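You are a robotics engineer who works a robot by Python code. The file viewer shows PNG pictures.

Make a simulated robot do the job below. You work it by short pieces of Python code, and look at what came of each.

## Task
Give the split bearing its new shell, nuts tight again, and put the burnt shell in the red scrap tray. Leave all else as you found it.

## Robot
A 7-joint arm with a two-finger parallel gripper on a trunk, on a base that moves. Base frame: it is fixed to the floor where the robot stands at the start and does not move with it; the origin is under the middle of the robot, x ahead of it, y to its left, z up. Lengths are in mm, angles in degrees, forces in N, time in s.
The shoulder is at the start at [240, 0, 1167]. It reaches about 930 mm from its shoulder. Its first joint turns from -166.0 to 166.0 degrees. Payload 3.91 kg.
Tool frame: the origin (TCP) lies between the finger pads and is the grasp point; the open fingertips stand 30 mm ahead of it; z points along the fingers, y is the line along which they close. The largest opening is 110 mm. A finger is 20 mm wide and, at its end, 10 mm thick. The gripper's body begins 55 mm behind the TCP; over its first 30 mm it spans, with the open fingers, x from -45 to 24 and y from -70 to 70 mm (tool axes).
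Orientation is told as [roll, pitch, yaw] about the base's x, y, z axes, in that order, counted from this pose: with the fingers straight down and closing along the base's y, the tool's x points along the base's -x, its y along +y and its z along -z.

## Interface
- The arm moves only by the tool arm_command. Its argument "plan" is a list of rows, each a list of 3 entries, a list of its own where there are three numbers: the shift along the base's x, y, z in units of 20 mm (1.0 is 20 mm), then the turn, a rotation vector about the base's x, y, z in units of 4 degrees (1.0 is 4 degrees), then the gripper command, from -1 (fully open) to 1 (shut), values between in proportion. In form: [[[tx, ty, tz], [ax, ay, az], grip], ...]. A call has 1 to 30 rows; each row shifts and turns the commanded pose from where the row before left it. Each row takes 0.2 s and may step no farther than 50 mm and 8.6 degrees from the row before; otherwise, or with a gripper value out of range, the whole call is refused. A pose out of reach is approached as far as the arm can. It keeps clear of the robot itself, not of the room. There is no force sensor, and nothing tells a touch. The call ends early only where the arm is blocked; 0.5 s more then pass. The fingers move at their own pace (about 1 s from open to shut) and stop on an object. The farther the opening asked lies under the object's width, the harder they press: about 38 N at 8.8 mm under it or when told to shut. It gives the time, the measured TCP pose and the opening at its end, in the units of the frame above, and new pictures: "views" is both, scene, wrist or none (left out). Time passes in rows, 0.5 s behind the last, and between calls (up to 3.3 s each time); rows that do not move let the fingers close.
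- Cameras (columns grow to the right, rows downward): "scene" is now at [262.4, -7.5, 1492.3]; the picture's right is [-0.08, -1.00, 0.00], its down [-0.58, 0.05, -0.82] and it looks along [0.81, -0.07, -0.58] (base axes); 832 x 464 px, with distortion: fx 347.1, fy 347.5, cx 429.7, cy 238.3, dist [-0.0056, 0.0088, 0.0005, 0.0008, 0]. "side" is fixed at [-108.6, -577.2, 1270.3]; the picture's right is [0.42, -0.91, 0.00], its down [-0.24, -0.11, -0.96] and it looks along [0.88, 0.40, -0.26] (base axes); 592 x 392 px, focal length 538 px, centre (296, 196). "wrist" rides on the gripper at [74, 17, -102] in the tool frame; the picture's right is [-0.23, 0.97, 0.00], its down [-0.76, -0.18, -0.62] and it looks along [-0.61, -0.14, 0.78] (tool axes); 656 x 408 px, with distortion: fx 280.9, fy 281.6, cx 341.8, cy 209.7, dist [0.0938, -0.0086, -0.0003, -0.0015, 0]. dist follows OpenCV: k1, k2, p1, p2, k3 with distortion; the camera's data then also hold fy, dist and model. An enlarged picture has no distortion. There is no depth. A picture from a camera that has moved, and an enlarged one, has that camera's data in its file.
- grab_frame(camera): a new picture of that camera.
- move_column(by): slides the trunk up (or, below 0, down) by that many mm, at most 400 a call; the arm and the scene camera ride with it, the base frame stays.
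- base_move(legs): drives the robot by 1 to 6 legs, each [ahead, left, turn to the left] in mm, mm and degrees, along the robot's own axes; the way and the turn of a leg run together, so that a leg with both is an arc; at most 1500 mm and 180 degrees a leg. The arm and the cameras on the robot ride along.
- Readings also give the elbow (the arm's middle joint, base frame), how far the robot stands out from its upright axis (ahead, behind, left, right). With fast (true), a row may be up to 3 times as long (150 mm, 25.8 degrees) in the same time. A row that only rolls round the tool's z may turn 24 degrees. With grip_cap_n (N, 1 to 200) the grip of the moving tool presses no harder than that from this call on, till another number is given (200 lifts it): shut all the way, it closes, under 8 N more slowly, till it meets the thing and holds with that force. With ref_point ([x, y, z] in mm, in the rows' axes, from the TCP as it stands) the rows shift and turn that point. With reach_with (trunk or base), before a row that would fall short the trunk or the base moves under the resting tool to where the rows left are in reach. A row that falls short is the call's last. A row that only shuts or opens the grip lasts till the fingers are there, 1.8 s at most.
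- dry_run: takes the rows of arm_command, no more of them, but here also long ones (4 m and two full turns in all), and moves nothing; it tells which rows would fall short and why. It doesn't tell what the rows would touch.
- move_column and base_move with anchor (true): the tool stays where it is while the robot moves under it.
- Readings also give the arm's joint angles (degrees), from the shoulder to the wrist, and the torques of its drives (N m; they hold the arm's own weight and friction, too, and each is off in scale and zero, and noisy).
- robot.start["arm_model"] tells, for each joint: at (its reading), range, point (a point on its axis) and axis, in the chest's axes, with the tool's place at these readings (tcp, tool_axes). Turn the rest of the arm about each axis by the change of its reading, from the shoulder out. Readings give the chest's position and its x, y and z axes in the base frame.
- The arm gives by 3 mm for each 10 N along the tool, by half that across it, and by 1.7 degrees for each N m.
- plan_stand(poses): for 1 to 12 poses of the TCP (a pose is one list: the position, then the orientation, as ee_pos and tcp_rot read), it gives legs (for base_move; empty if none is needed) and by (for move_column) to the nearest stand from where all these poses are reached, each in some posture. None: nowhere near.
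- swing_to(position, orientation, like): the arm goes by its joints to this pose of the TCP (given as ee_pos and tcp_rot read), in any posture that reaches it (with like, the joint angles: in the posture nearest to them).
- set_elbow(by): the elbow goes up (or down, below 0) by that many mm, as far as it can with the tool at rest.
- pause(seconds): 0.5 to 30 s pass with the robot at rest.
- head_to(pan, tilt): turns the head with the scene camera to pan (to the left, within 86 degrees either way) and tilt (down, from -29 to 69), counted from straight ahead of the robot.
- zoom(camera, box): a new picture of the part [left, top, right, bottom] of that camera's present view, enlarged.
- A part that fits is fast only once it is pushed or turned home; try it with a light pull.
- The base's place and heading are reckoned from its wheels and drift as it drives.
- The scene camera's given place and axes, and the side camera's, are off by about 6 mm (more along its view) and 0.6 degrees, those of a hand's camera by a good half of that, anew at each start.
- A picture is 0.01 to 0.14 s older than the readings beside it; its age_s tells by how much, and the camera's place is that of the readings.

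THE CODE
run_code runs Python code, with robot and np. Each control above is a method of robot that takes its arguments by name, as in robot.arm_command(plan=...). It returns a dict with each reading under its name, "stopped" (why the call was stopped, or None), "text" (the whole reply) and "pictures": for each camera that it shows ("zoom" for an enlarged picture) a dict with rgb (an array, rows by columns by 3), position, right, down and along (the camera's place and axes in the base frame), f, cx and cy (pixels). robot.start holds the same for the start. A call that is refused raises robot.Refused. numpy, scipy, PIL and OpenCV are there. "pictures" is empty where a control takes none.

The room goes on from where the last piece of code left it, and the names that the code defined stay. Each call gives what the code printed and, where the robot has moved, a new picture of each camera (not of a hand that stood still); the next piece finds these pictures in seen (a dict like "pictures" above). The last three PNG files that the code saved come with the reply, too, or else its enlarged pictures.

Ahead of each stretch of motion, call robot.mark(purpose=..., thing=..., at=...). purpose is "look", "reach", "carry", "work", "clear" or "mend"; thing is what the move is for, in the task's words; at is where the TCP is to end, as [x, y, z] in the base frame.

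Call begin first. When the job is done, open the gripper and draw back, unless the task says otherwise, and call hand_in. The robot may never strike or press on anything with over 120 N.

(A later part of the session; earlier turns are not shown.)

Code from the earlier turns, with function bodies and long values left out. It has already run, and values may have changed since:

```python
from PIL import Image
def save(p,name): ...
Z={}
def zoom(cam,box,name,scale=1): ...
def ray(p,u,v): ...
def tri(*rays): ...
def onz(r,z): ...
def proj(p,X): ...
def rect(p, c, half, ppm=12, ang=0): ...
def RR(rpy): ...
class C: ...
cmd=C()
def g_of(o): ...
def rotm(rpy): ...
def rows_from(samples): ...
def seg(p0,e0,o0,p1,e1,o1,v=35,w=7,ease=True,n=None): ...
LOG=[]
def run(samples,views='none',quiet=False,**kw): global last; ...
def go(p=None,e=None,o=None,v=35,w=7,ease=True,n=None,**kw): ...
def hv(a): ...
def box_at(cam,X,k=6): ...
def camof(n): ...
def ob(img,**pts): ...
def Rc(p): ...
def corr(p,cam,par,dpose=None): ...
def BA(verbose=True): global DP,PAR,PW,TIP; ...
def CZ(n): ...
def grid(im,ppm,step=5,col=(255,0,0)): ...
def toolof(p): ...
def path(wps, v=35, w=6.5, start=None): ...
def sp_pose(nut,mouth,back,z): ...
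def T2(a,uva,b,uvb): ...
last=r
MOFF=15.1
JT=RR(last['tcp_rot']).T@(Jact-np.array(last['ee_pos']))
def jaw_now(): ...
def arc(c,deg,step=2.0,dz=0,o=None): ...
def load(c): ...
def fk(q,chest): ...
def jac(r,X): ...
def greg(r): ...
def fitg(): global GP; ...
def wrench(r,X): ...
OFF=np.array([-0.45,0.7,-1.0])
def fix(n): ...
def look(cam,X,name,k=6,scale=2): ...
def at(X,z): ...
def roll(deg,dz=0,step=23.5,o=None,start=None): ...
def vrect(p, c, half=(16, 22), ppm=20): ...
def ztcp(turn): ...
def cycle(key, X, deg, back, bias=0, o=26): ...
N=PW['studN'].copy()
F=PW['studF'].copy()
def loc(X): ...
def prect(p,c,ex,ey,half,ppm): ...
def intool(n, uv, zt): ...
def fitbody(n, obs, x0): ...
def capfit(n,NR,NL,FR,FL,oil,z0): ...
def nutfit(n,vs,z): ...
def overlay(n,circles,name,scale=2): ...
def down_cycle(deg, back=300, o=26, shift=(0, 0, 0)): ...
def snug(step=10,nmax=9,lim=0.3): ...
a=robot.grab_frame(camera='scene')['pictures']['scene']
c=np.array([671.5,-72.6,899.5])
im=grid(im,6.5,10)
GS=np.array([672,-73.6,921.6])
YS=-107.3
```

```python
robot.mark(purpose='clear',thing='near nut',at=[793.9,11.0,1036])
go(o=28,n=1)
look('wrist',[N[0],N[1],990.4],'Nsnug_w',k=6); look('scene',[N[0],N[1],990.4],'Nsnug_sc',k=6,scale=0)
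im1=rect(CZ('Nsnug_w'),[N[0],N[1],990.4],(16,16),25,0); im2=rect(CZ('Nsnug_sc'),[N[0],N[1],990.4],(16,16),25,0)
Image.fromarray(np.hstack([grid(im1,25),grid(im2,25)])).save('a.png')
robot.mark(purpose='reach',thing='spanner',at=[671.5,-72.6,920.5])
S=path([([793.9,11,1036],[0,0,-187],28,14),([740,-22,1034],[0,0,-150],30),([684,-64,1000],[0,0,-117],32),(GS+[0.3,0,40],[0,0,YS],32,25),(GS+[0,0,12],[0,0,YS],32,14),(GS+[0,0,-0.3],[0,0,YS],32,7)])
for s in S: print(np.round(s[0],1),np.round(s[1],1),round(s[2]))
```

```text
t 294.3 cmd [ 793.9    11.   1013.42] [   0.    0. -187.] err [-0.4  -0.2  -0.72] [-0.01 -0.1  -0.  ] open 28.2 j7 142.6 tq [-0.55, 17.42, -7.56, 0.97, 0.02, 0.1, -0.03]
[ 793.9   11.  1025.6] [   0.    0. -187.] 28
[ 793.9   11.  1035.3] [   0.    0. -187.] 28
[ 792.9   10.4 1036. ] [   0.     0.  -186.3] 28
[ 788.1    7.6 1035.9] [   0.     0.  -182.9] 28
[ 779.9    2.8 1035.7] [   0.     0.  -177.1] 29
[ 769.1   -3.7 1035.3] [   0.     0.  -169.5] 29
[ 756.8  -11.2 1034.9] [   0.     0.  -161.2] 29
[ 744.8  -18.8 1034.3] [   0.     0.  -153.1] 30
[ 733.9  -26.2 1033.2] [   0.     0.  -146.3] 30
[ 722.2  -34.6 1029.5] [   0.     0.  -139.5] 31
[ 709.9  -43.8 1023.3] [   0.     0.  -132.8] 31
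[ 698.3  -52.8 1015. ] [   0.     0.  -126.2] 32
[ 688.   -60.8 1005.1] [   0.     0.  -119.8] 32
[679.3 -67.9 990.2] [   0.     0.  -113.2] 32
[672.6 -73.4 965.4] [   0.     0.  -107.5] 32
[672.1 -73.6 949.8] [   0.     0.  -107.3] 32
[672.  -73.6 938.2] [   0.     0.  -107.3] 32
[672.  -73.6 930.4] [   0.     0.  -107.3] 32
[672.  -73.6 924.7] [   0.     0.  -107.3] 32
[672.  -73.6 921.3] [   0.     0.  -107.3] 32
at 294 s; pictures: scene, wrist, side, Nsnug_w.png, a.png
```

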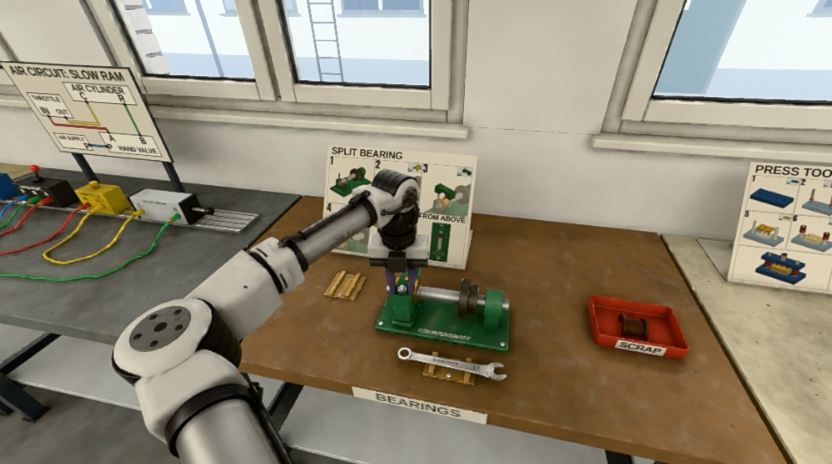

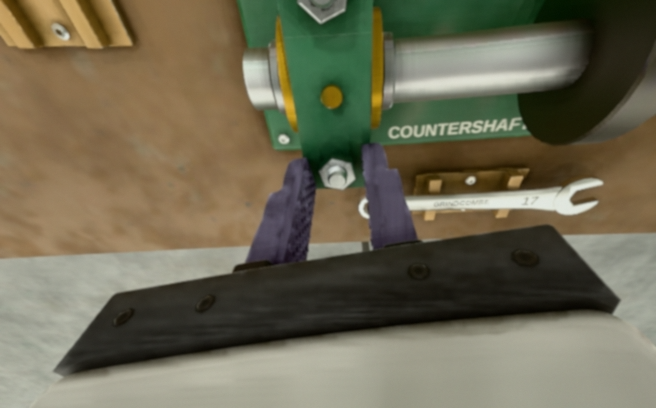

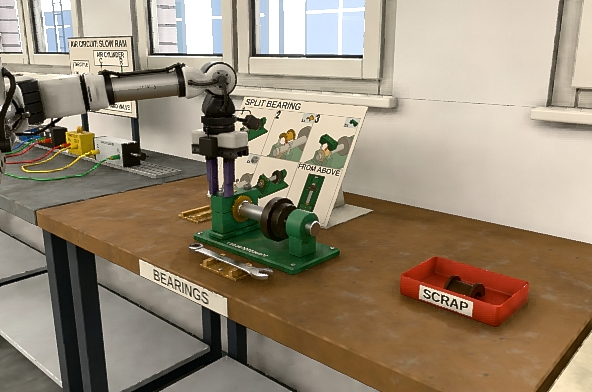

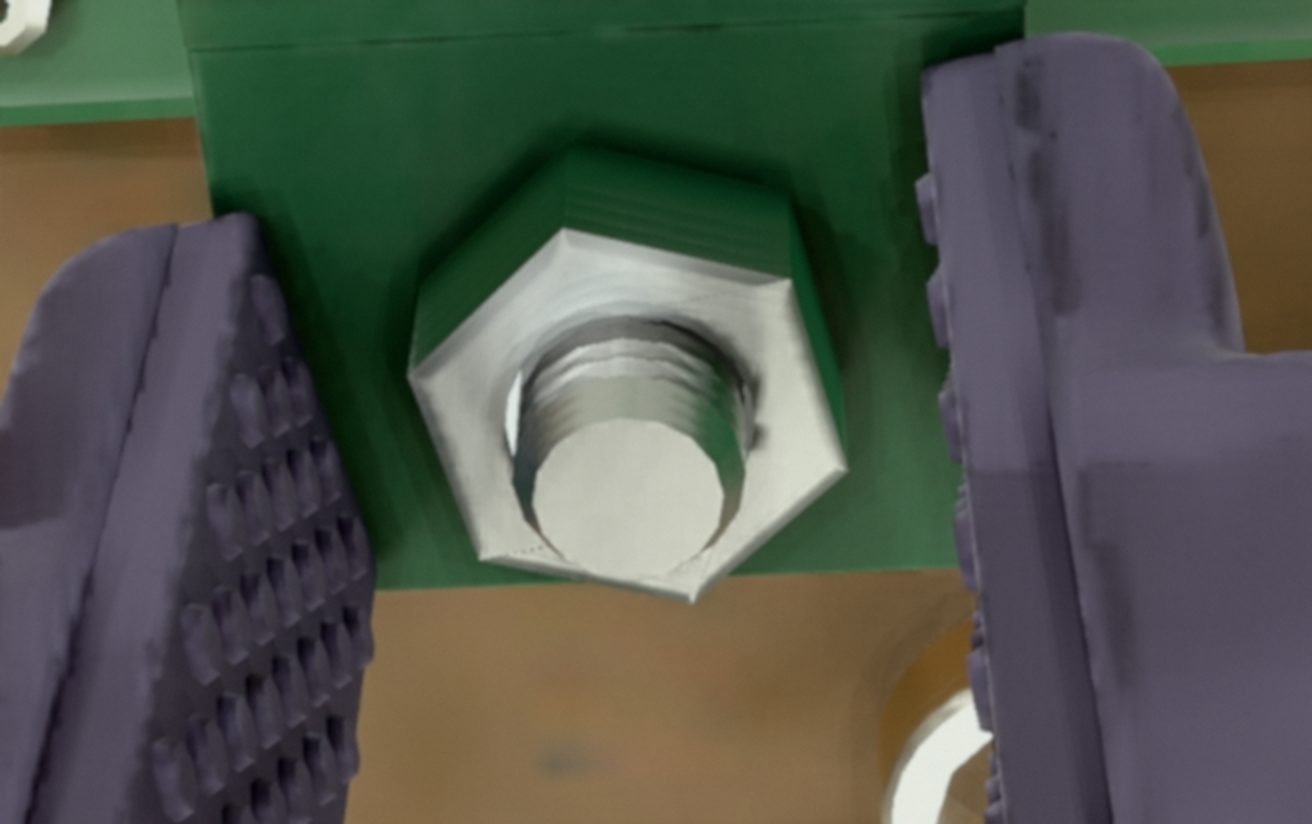

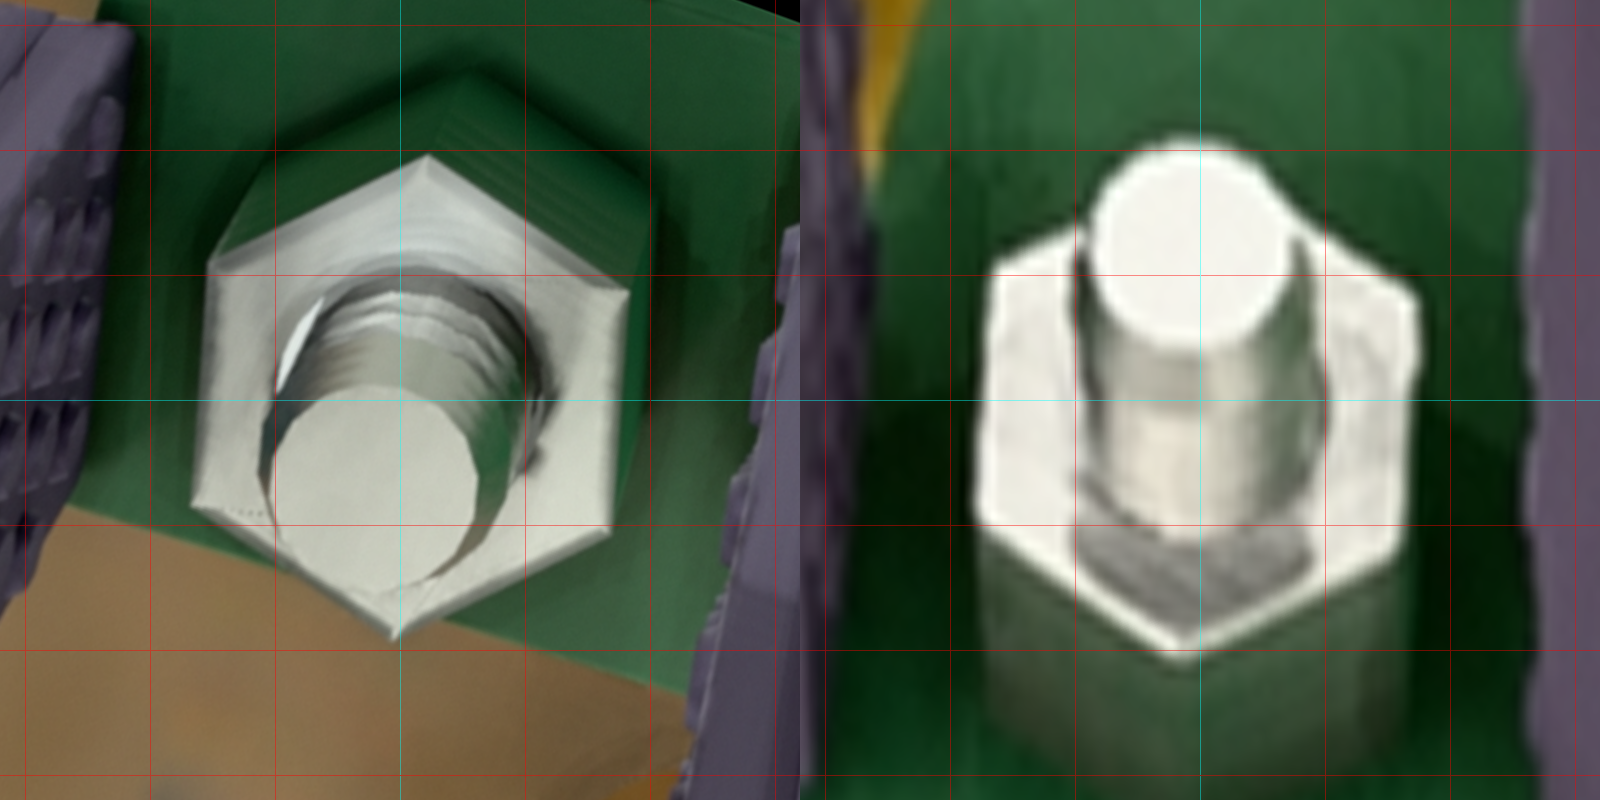

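```python
pz=CZ('f0')
def onz(p,uv,z):
    o,d=ray(p,uv[0]/2,uv[1]/2); return o+d*(z-o[2])/d[2]
vs=[onz(pz,uv,990.2) for uv in [(447,17),(626,172),(820,76)]]
d=vs[2]-vs[0]; print('far nut',np.degrees(np.arctan2(d[1],d[0]))+30,np.linalg.norm(d),vs)
run(S)
look('scene',[672,-73,900],'sp1',k=4,scale=0); look('wrist',[672,-73,899],'sp1w',k=2.5)
im=rect(CZ('sp1'),np.array([671.5,-72.6,899.5]),(30,120),6.5,-107.3+90); Image.fromarray(grid(im,6.5,10)).save('a.png')
```

```text
far nut -87.3456457341237 16.858966942370344 [array([863.36,  -0.7 , 990.2 ]), array([855.18,  -6.01, 990.2 ]), array([855.61, -15.67, 990.2 ])]
t 298.7 cmd [672.  -73.6 921.3] [   0.     0.  -107.3] err [-0.6  1.   0.3] [0.13 0.07 0.  ] open 31.5 j7 39.4 tq [-0.74, 13.81, -7.29, 1.54, 0.02, 0.14, -0.06]
at 299 s; pictures: scene, wrist, side, sp1w.png, a.png
```

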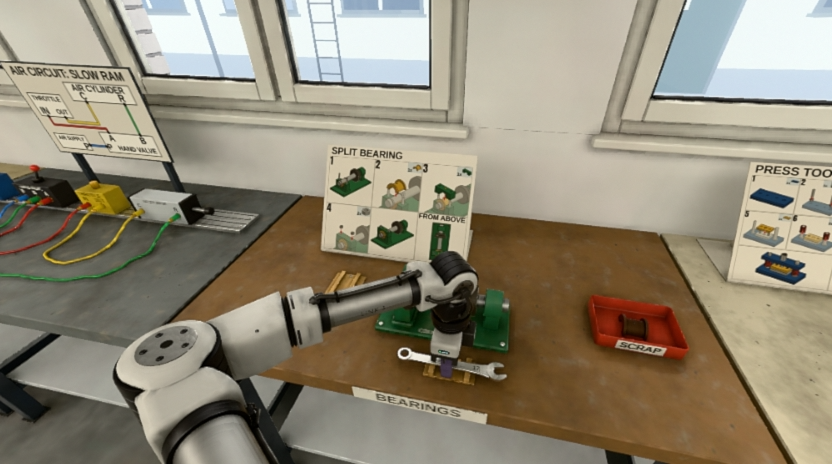

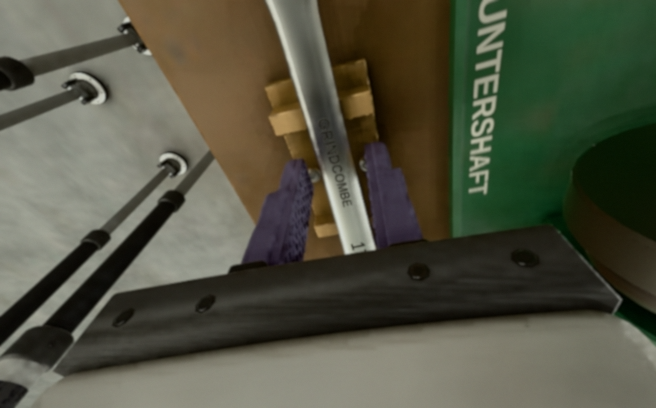

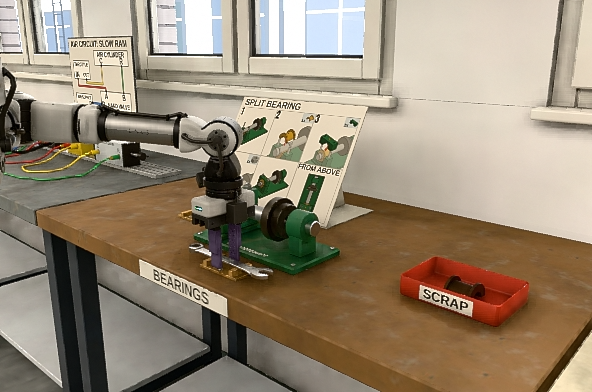

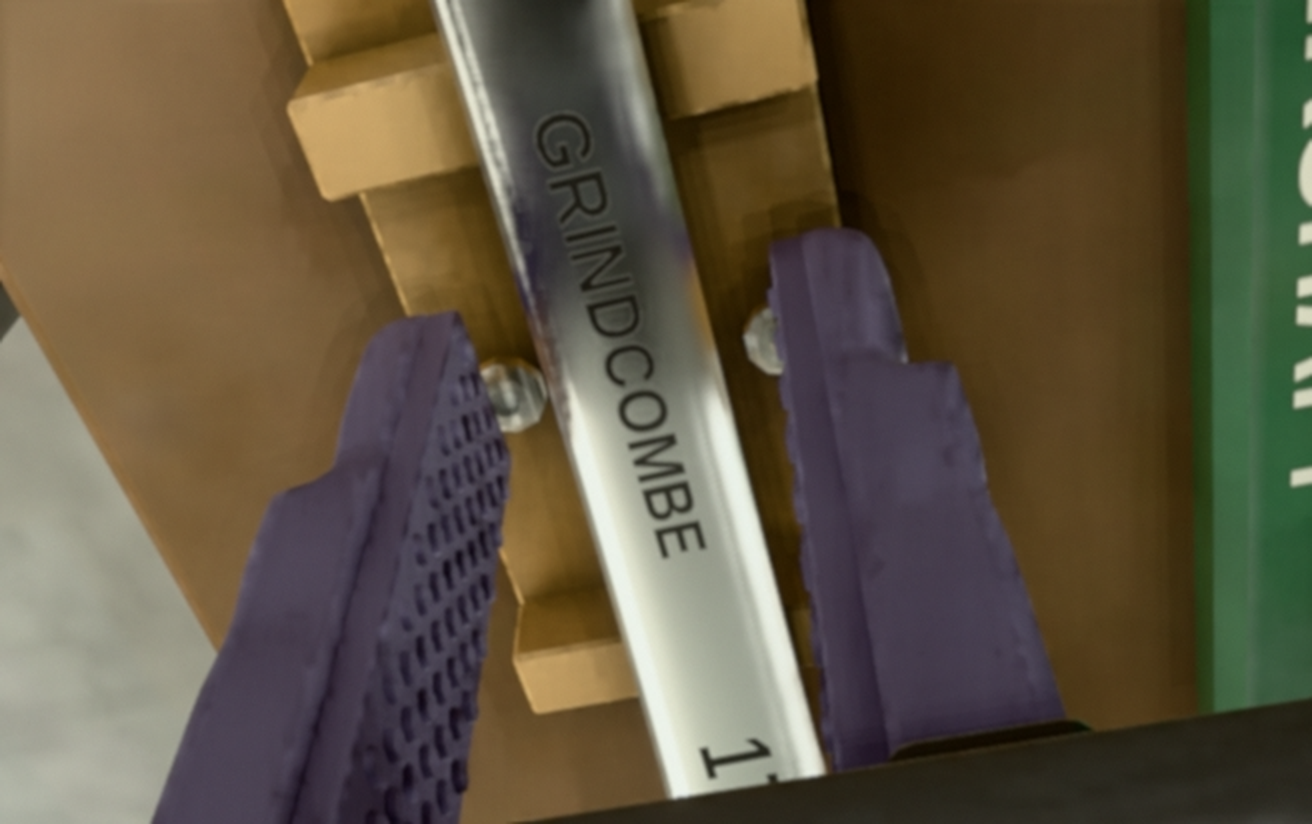

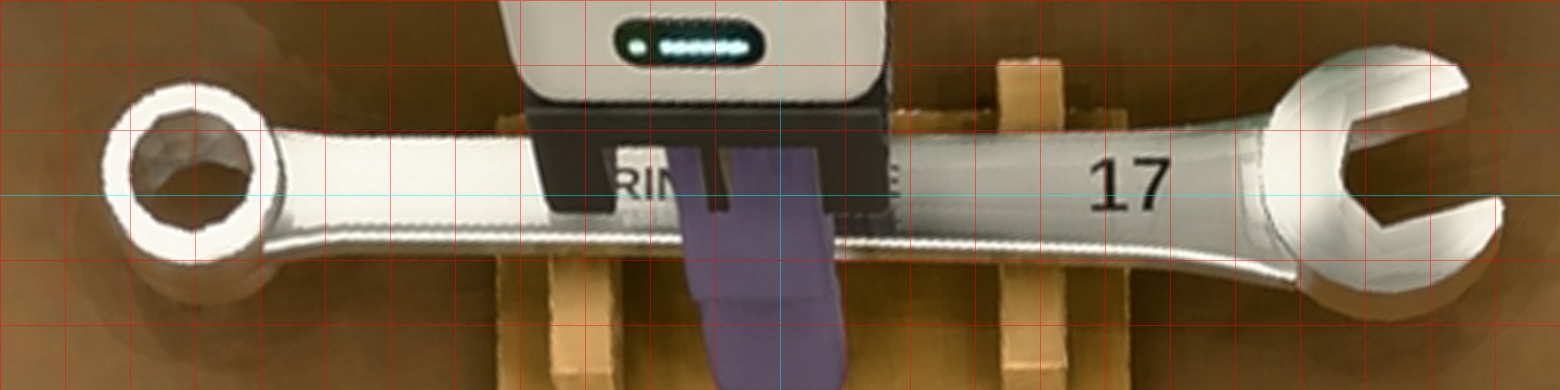

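```python
robot.mark(purpose='carry',thing='spanner',at=[672,-73.6,954])
go(o=0,n=1)
assert last['opening']>16.5
run(seg(cmd.p,cmd.rpy,0,GS+[0,0,4.5],cmd.rpy,0,n=3,ease=False)+seg(GS+[0,0,4.5],cmd.rpy,0,GS+[0,0,33],cmd.rpy,0,v=8))
J=jaw_now(); print(J)
look('scene',J,'sp2_sc',k=6); look('side',J,'sp2_sd',k=6)
im=rect(CZ('sp2_sc'),J+[0,0,3.5],(22,40),18,last['tcp_rot'][2]+MOFF+90); Image.fromarray(grid(im,18)).save('a.png')
```

```text
t 299.4 cmd [672.  -73.6 921.3] [   0.     0.  -107.3] err [-0.6  1.   0.4] [0.13 0.07 0.  ] open 17.0 j7 39.5 tq [-0.45, 13.73, -7.18, 1.49, 0.02, 0.11, -0.07]
t 301.4 cmd [672.  -73.6 954.6] [   0.     0.  -107.3] err [-0.6  0.5  0.2] [ 0.22  0.04 -0.1 ] open 17.0 j7 39.5 tq [-0.08, 13.57, -7.54, 0.83, 0.12, 0.1, -0.11]
[ 643.86 -165.05  930.72]
at 301 s; pictures: scene, wrist, side, sp2_sc.png, sp2_sd.png, a.png
```

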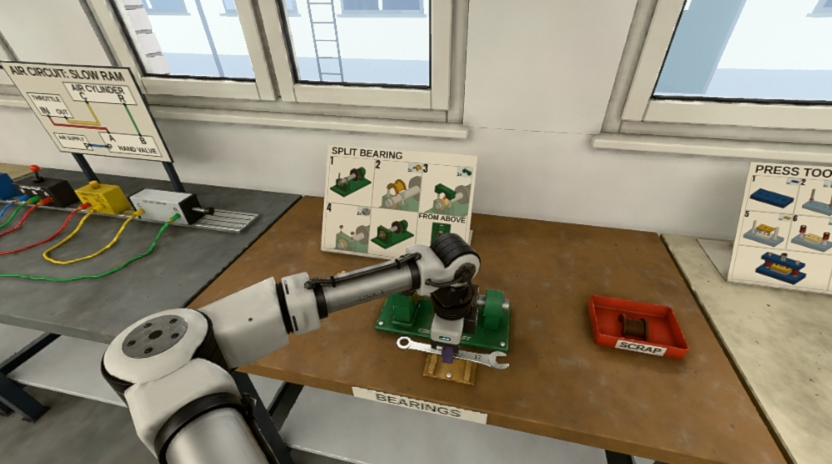

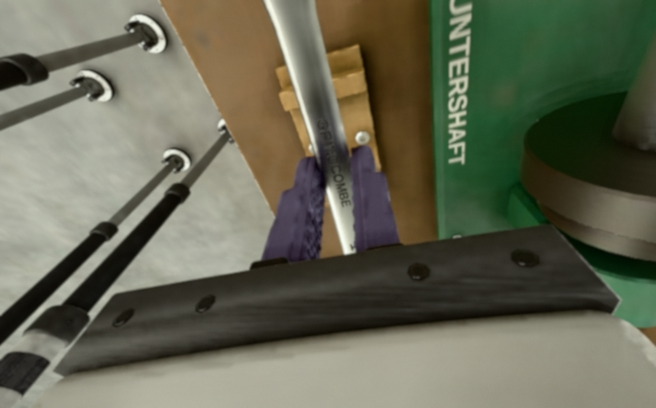

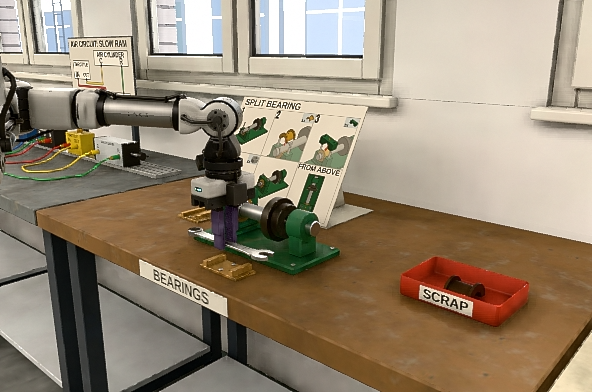

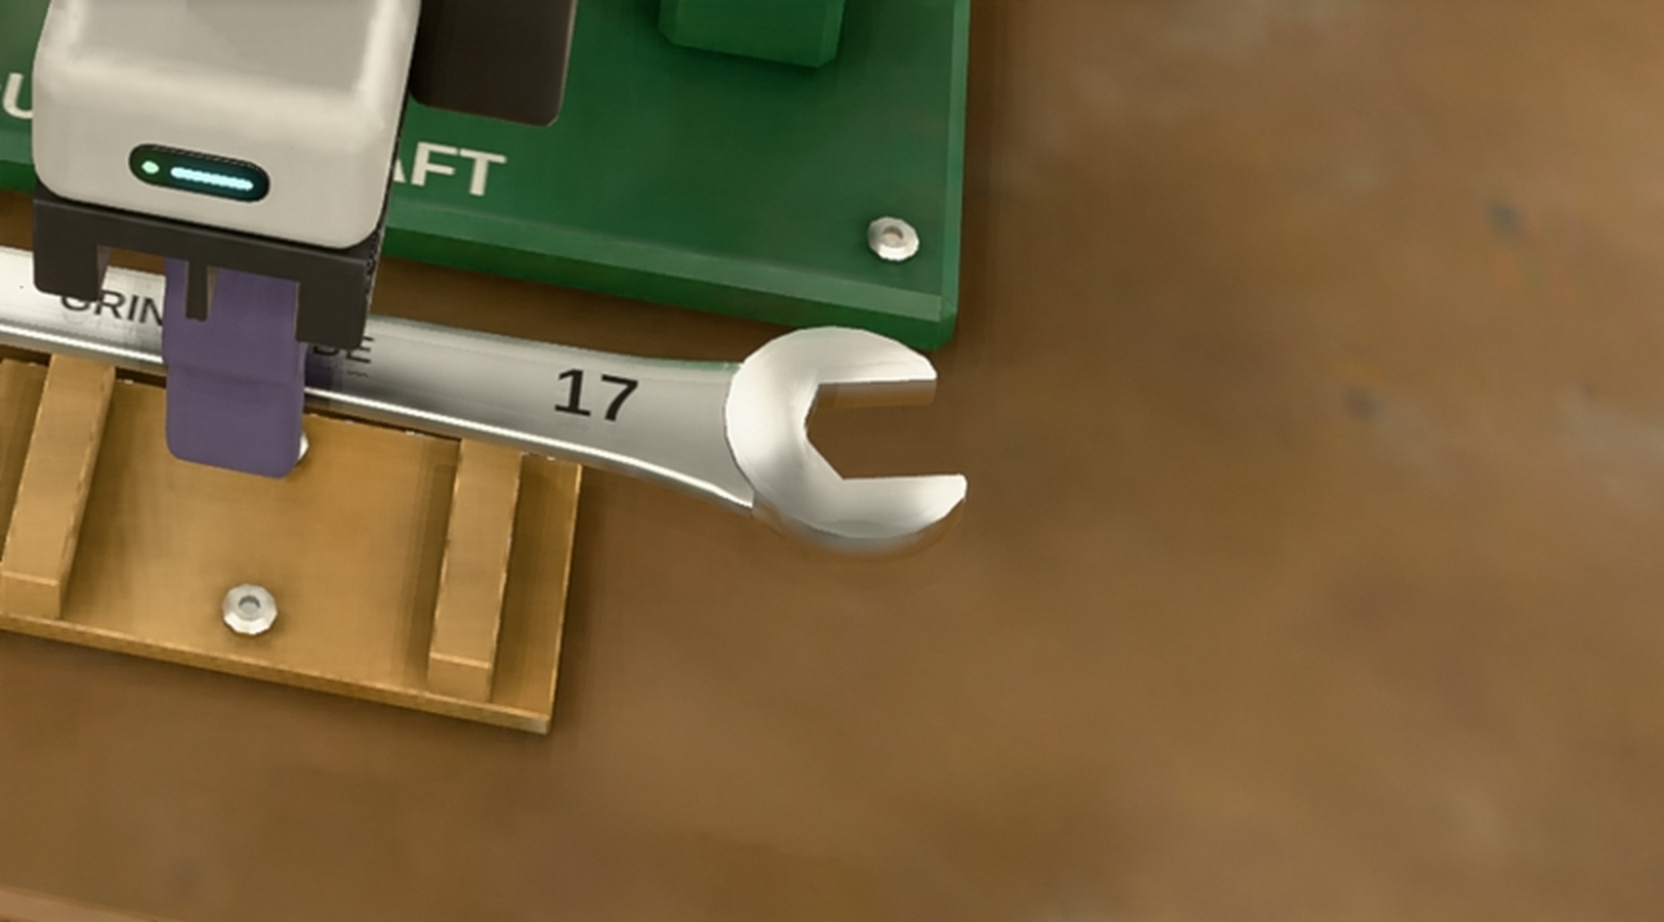

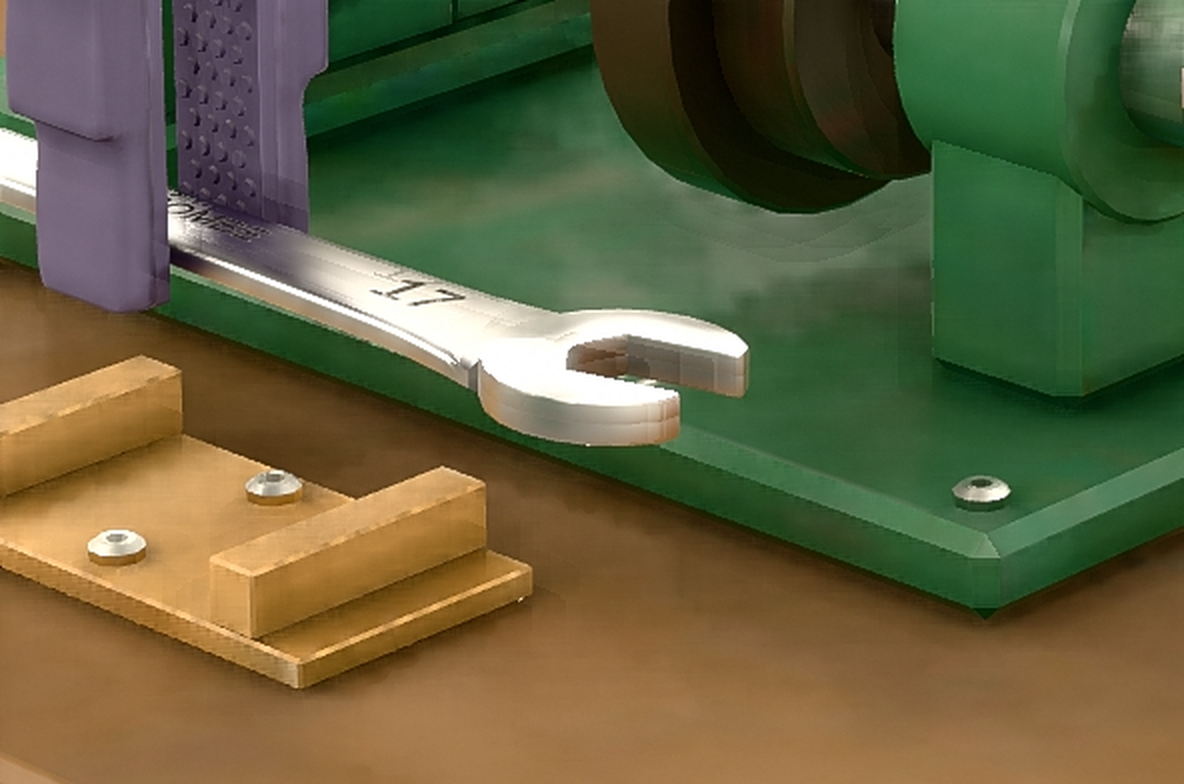

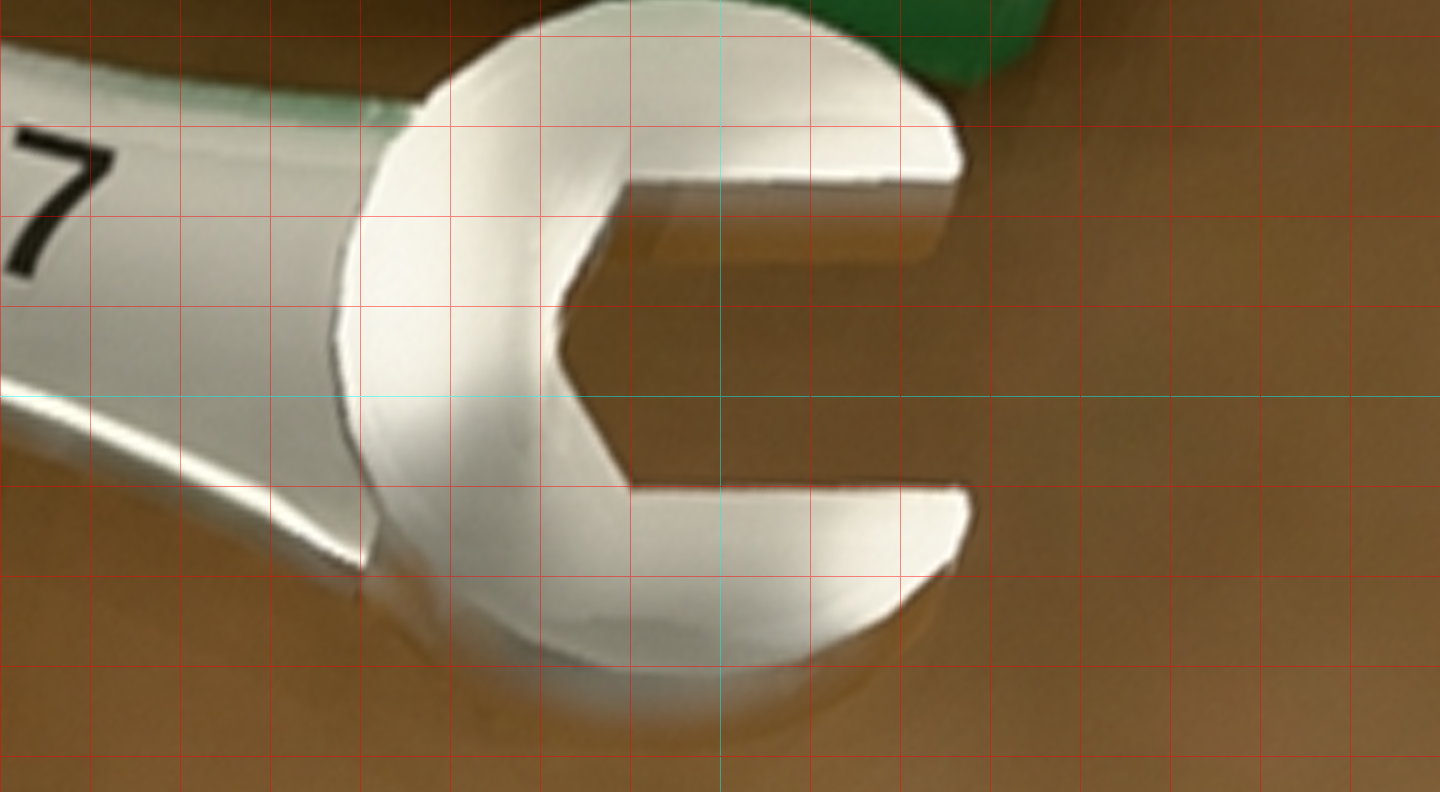

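```python
def tool(X,n):
    p=Z[n]; return RR(p['rot']).T@(np.array(X[:3])-p['ee'])
for a,b in [((934,379),(742,355)),((819,384),(627,336)),((963,476),(676,391))]:
    x=T2('sp2_sc',a,'sp2_sd',b); print(x,tool(x,'sp2_sc'))
# compare with the earlier hold
for n in ['b_sc','c_sc','d_sc','e_sc']:
    print(n,Z[n]['ee'],Z[n]['rot'])
```

```text
[ 655.24 -178.41  934.61    0.15] [-105.53   15.92   19.19]
[ 655.42 -159.94  934.66    0.22] [-87.85  10.58  19.17]
[ 636.7  -177.79  935.83    0.16] [-110.47   -1.96   17.97]
b_sc [674.62 -63.9  920.56] [  -0.04   -0.04 -107.05]
c_sc [ 787.24  134.87 1009.61] [  0.04  -0.08 -92.1 ]
d_sc [ 788.01  144.54 1010.65] [ -0.04  -0.04 -92.18]
e_sc [672.38 -71.22 924.91] [   0.      0.   -108.26]
at 301 s; pictures: none, as the robot has not moved
```

```python
look('scene',[1060,20,1000],'card_sc',k=2.6); look('side',[1060,20,1000],'card_sd',k=2.6)
```

```text
at 301 s; pictures: card_sc.png, card_sd.png
```

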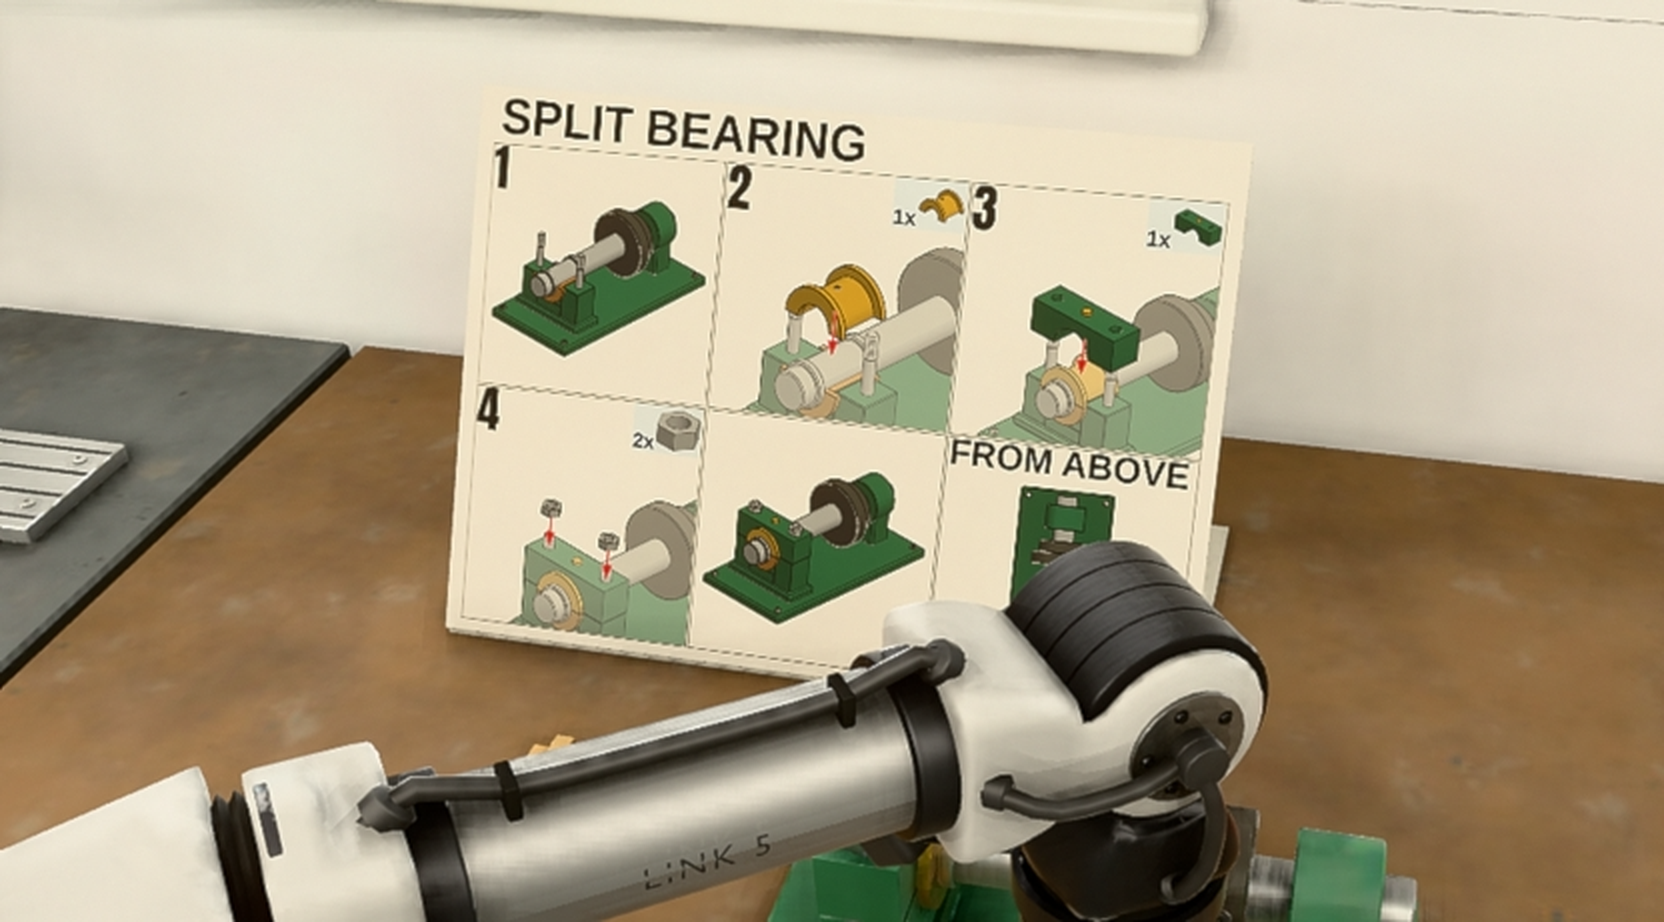

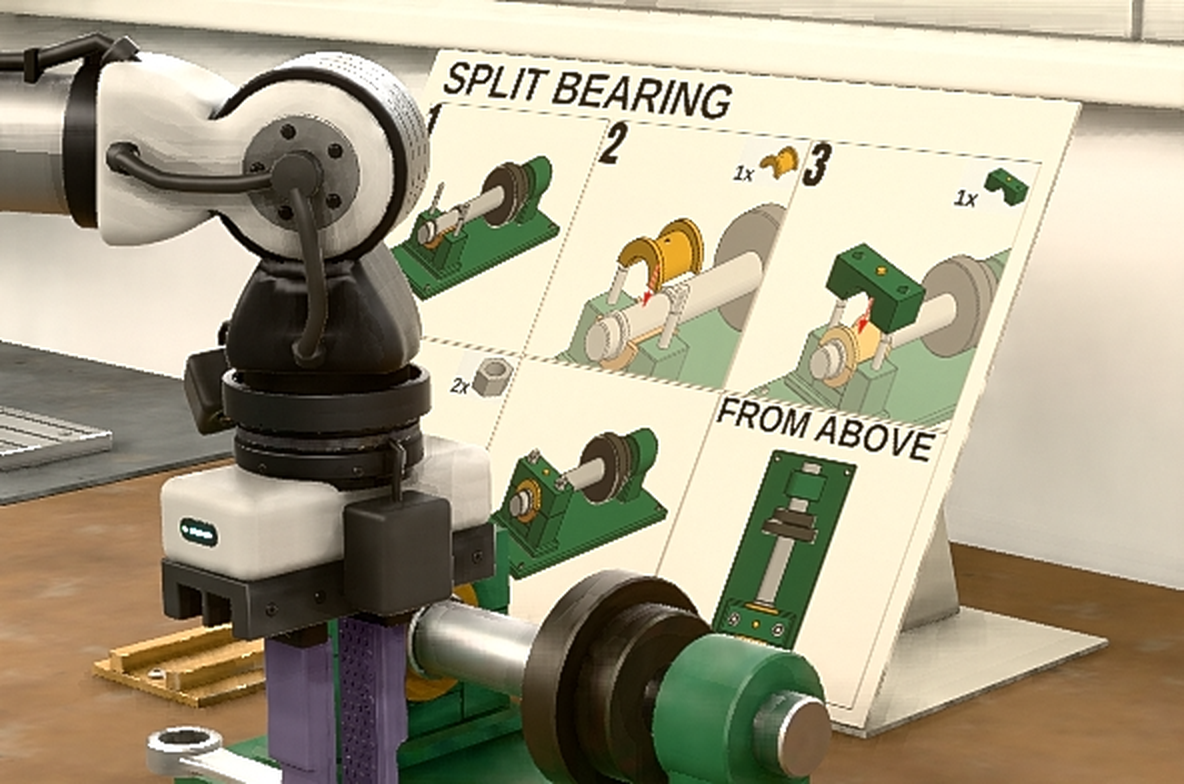

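```python
P=[T2('card_sc',a,'card_sd',b) for a,b in [((1253,146),(1081,102)),((480,86),(440,50)),((708,406),(523,356)),((948,433),(720,391)),((778,624),(516,579)),((726,162),(609,119))]]
for x in P: print(x)
P=np.array(P)[:,:3]; c0=P.mean(0); nn=np.linalg.svd(P-c0)[2][2]; nn*=-np.sign(nn[0]); print(nn)
for m in [-87.5,-110,-120,-130,-140,-150]:
    p,e=sp_pose(F,m,0,987); R=RR(e)
    ring=p+R@np.array([105,0,24]); cam=p+R@np.array([100,17,-102]); body=[p+R@np.array([-45,s*70,-55]) for s in(1,-1)]+[p+R@np.array([24,s*70,-55]) for s in(1,-1)]
    print(m,np.round(p),'ring',np.round(ring),round((ring-c0)@nn),'cam',round((cam-c0)@nn),'body',round(min((b-c0)@nn for b in body)))
```

```text
[1108.94 -196.18 1143.12    1.08]
[1231.3   207.43 1142.44    0.87]
[1110.76   91.62 1003.9     0.44]
[1070.67  -36.28 1004.55    0.29]
[1040.49   59.45  907.79    0.2 ]
[1172.52   73.75 1117.41    0.18]
[-0.82  0.25  0.51]
-87.5 [ 884.   85. 1011.] ring [907. 187. 987.] 182 cam 231 body 152
-110 [ 919.   70. 1011.] ring [979. 156. 987.] 115 cam 166 body 119
-120 [ 932.   59. 1011.] ring [1006.  133.  987.] 87 cam 140 body 107
-130 [ 943.   47. 1011.] ring [1029.  107.  987.] 62 cam 117 body 98
-140 [ 951.   32. 1011.] ring [1047.   76.  987.] 39 cam 97 body 91
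-150 [ 957.   17. 1011.] ring [1059.   44.  987.] 21 cam 81 body 89
at 301 s; pictures: none, as the robot has not moved
```

```python
JT=np.array([-95.6,1.8,23.2])
mN=-64.1
p,e=sp_pose(N,mN,27,987.3); p=p-OFF; print(p,e)
robot.mark(purpose='carry',thing='spanner to the near nut',at=[float(v) for v in p+OFF])
S=path([([692,-10,1006],[0,0,-103],0,22),([738,100,1030],[0,0,-86],0,28),(p+[-1,3,9],e,0,16),(p,e,0,6)])
for s in S: print(np.round(s[0],1),np.round(s[1][2],1),np.round(s[0]+RR(s[1])@JT))
run(S)
def chk(tag,nut,mouth):
    J=jaw_now(); print('jaw',J,'rel',(J-nut)@hv(mouth),(J-nut)@hv(mouth+90))
    c=np.array([nut[0],nut[1],990.4])-12*hv(mouth)
    look('scene',c,tag+'_sc',k=6); look('side',c,tag+'_sd',k=6)
    im=rect(CZ(tag+'_sc'),c,(22,40),18,mouth+90); Image.fromarray(grid(im,18)).save('a.png')
chk('tn0',N,mN)
```

```text
[ 762.69  128.96 1011.5 ] [  0.    0.  -79.2]
[674.4 -63.9 966.7] -107.1 [ 648. -156.  944.]
[678.1 -51.1 979.7] -106.4 [ 653. -143.  956.]
[683.3 -35.4 992.3] -105.2 [ 660. -128.  969.]
[ 689.7  -16.7 1003.1] -103.6 [ 669. -110.  980.]
[ 697.8    6.2 1011.6] -101.2 [681. -88. 988.]
[ 709.    35.9 1019.7] -97.0 [699. -59. 997.]
[ 721.8   66.9 1026.2] -91.9 [ 720.  -29. 1003.]
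[ 734.    92.9 1029.7] -87.3 [ 740.   -3. 1007.]
[ 745.3  111.2 1029. ] -83.7 [ 758.   16. 1006.]
[ 756.6  126.2 1024.9] -80.5 [ 774.   32. 1002.]
[ 761.7  132.  1020.4] -79.2 [781.  38. 997.]
[ 762.5  131.5 1016. ] -79.2 [782.  38. 993.]
[ 762.7  129.  1011.5] -79.2 [782.  35. 988.]
t 304.5 cmd [ 762.69  128.96 1011.5 ] [  0.    0.  -79.2] err [-1.09  0.84 -1.  ] [-0.02  0.1  -0.2 ] open 17.0 j7 46.0 tq [-0.03, 16.69, -8.4, 0.12, 0.02, 0.07, -0.03]
jaw [780.92  36.16 987.3 ] rel -27.493260137289887 -0.8786711495983028
at 305 s; pictures: scene, wrist, side, tn0_sc.png, tn0_sd.png, a.png
```

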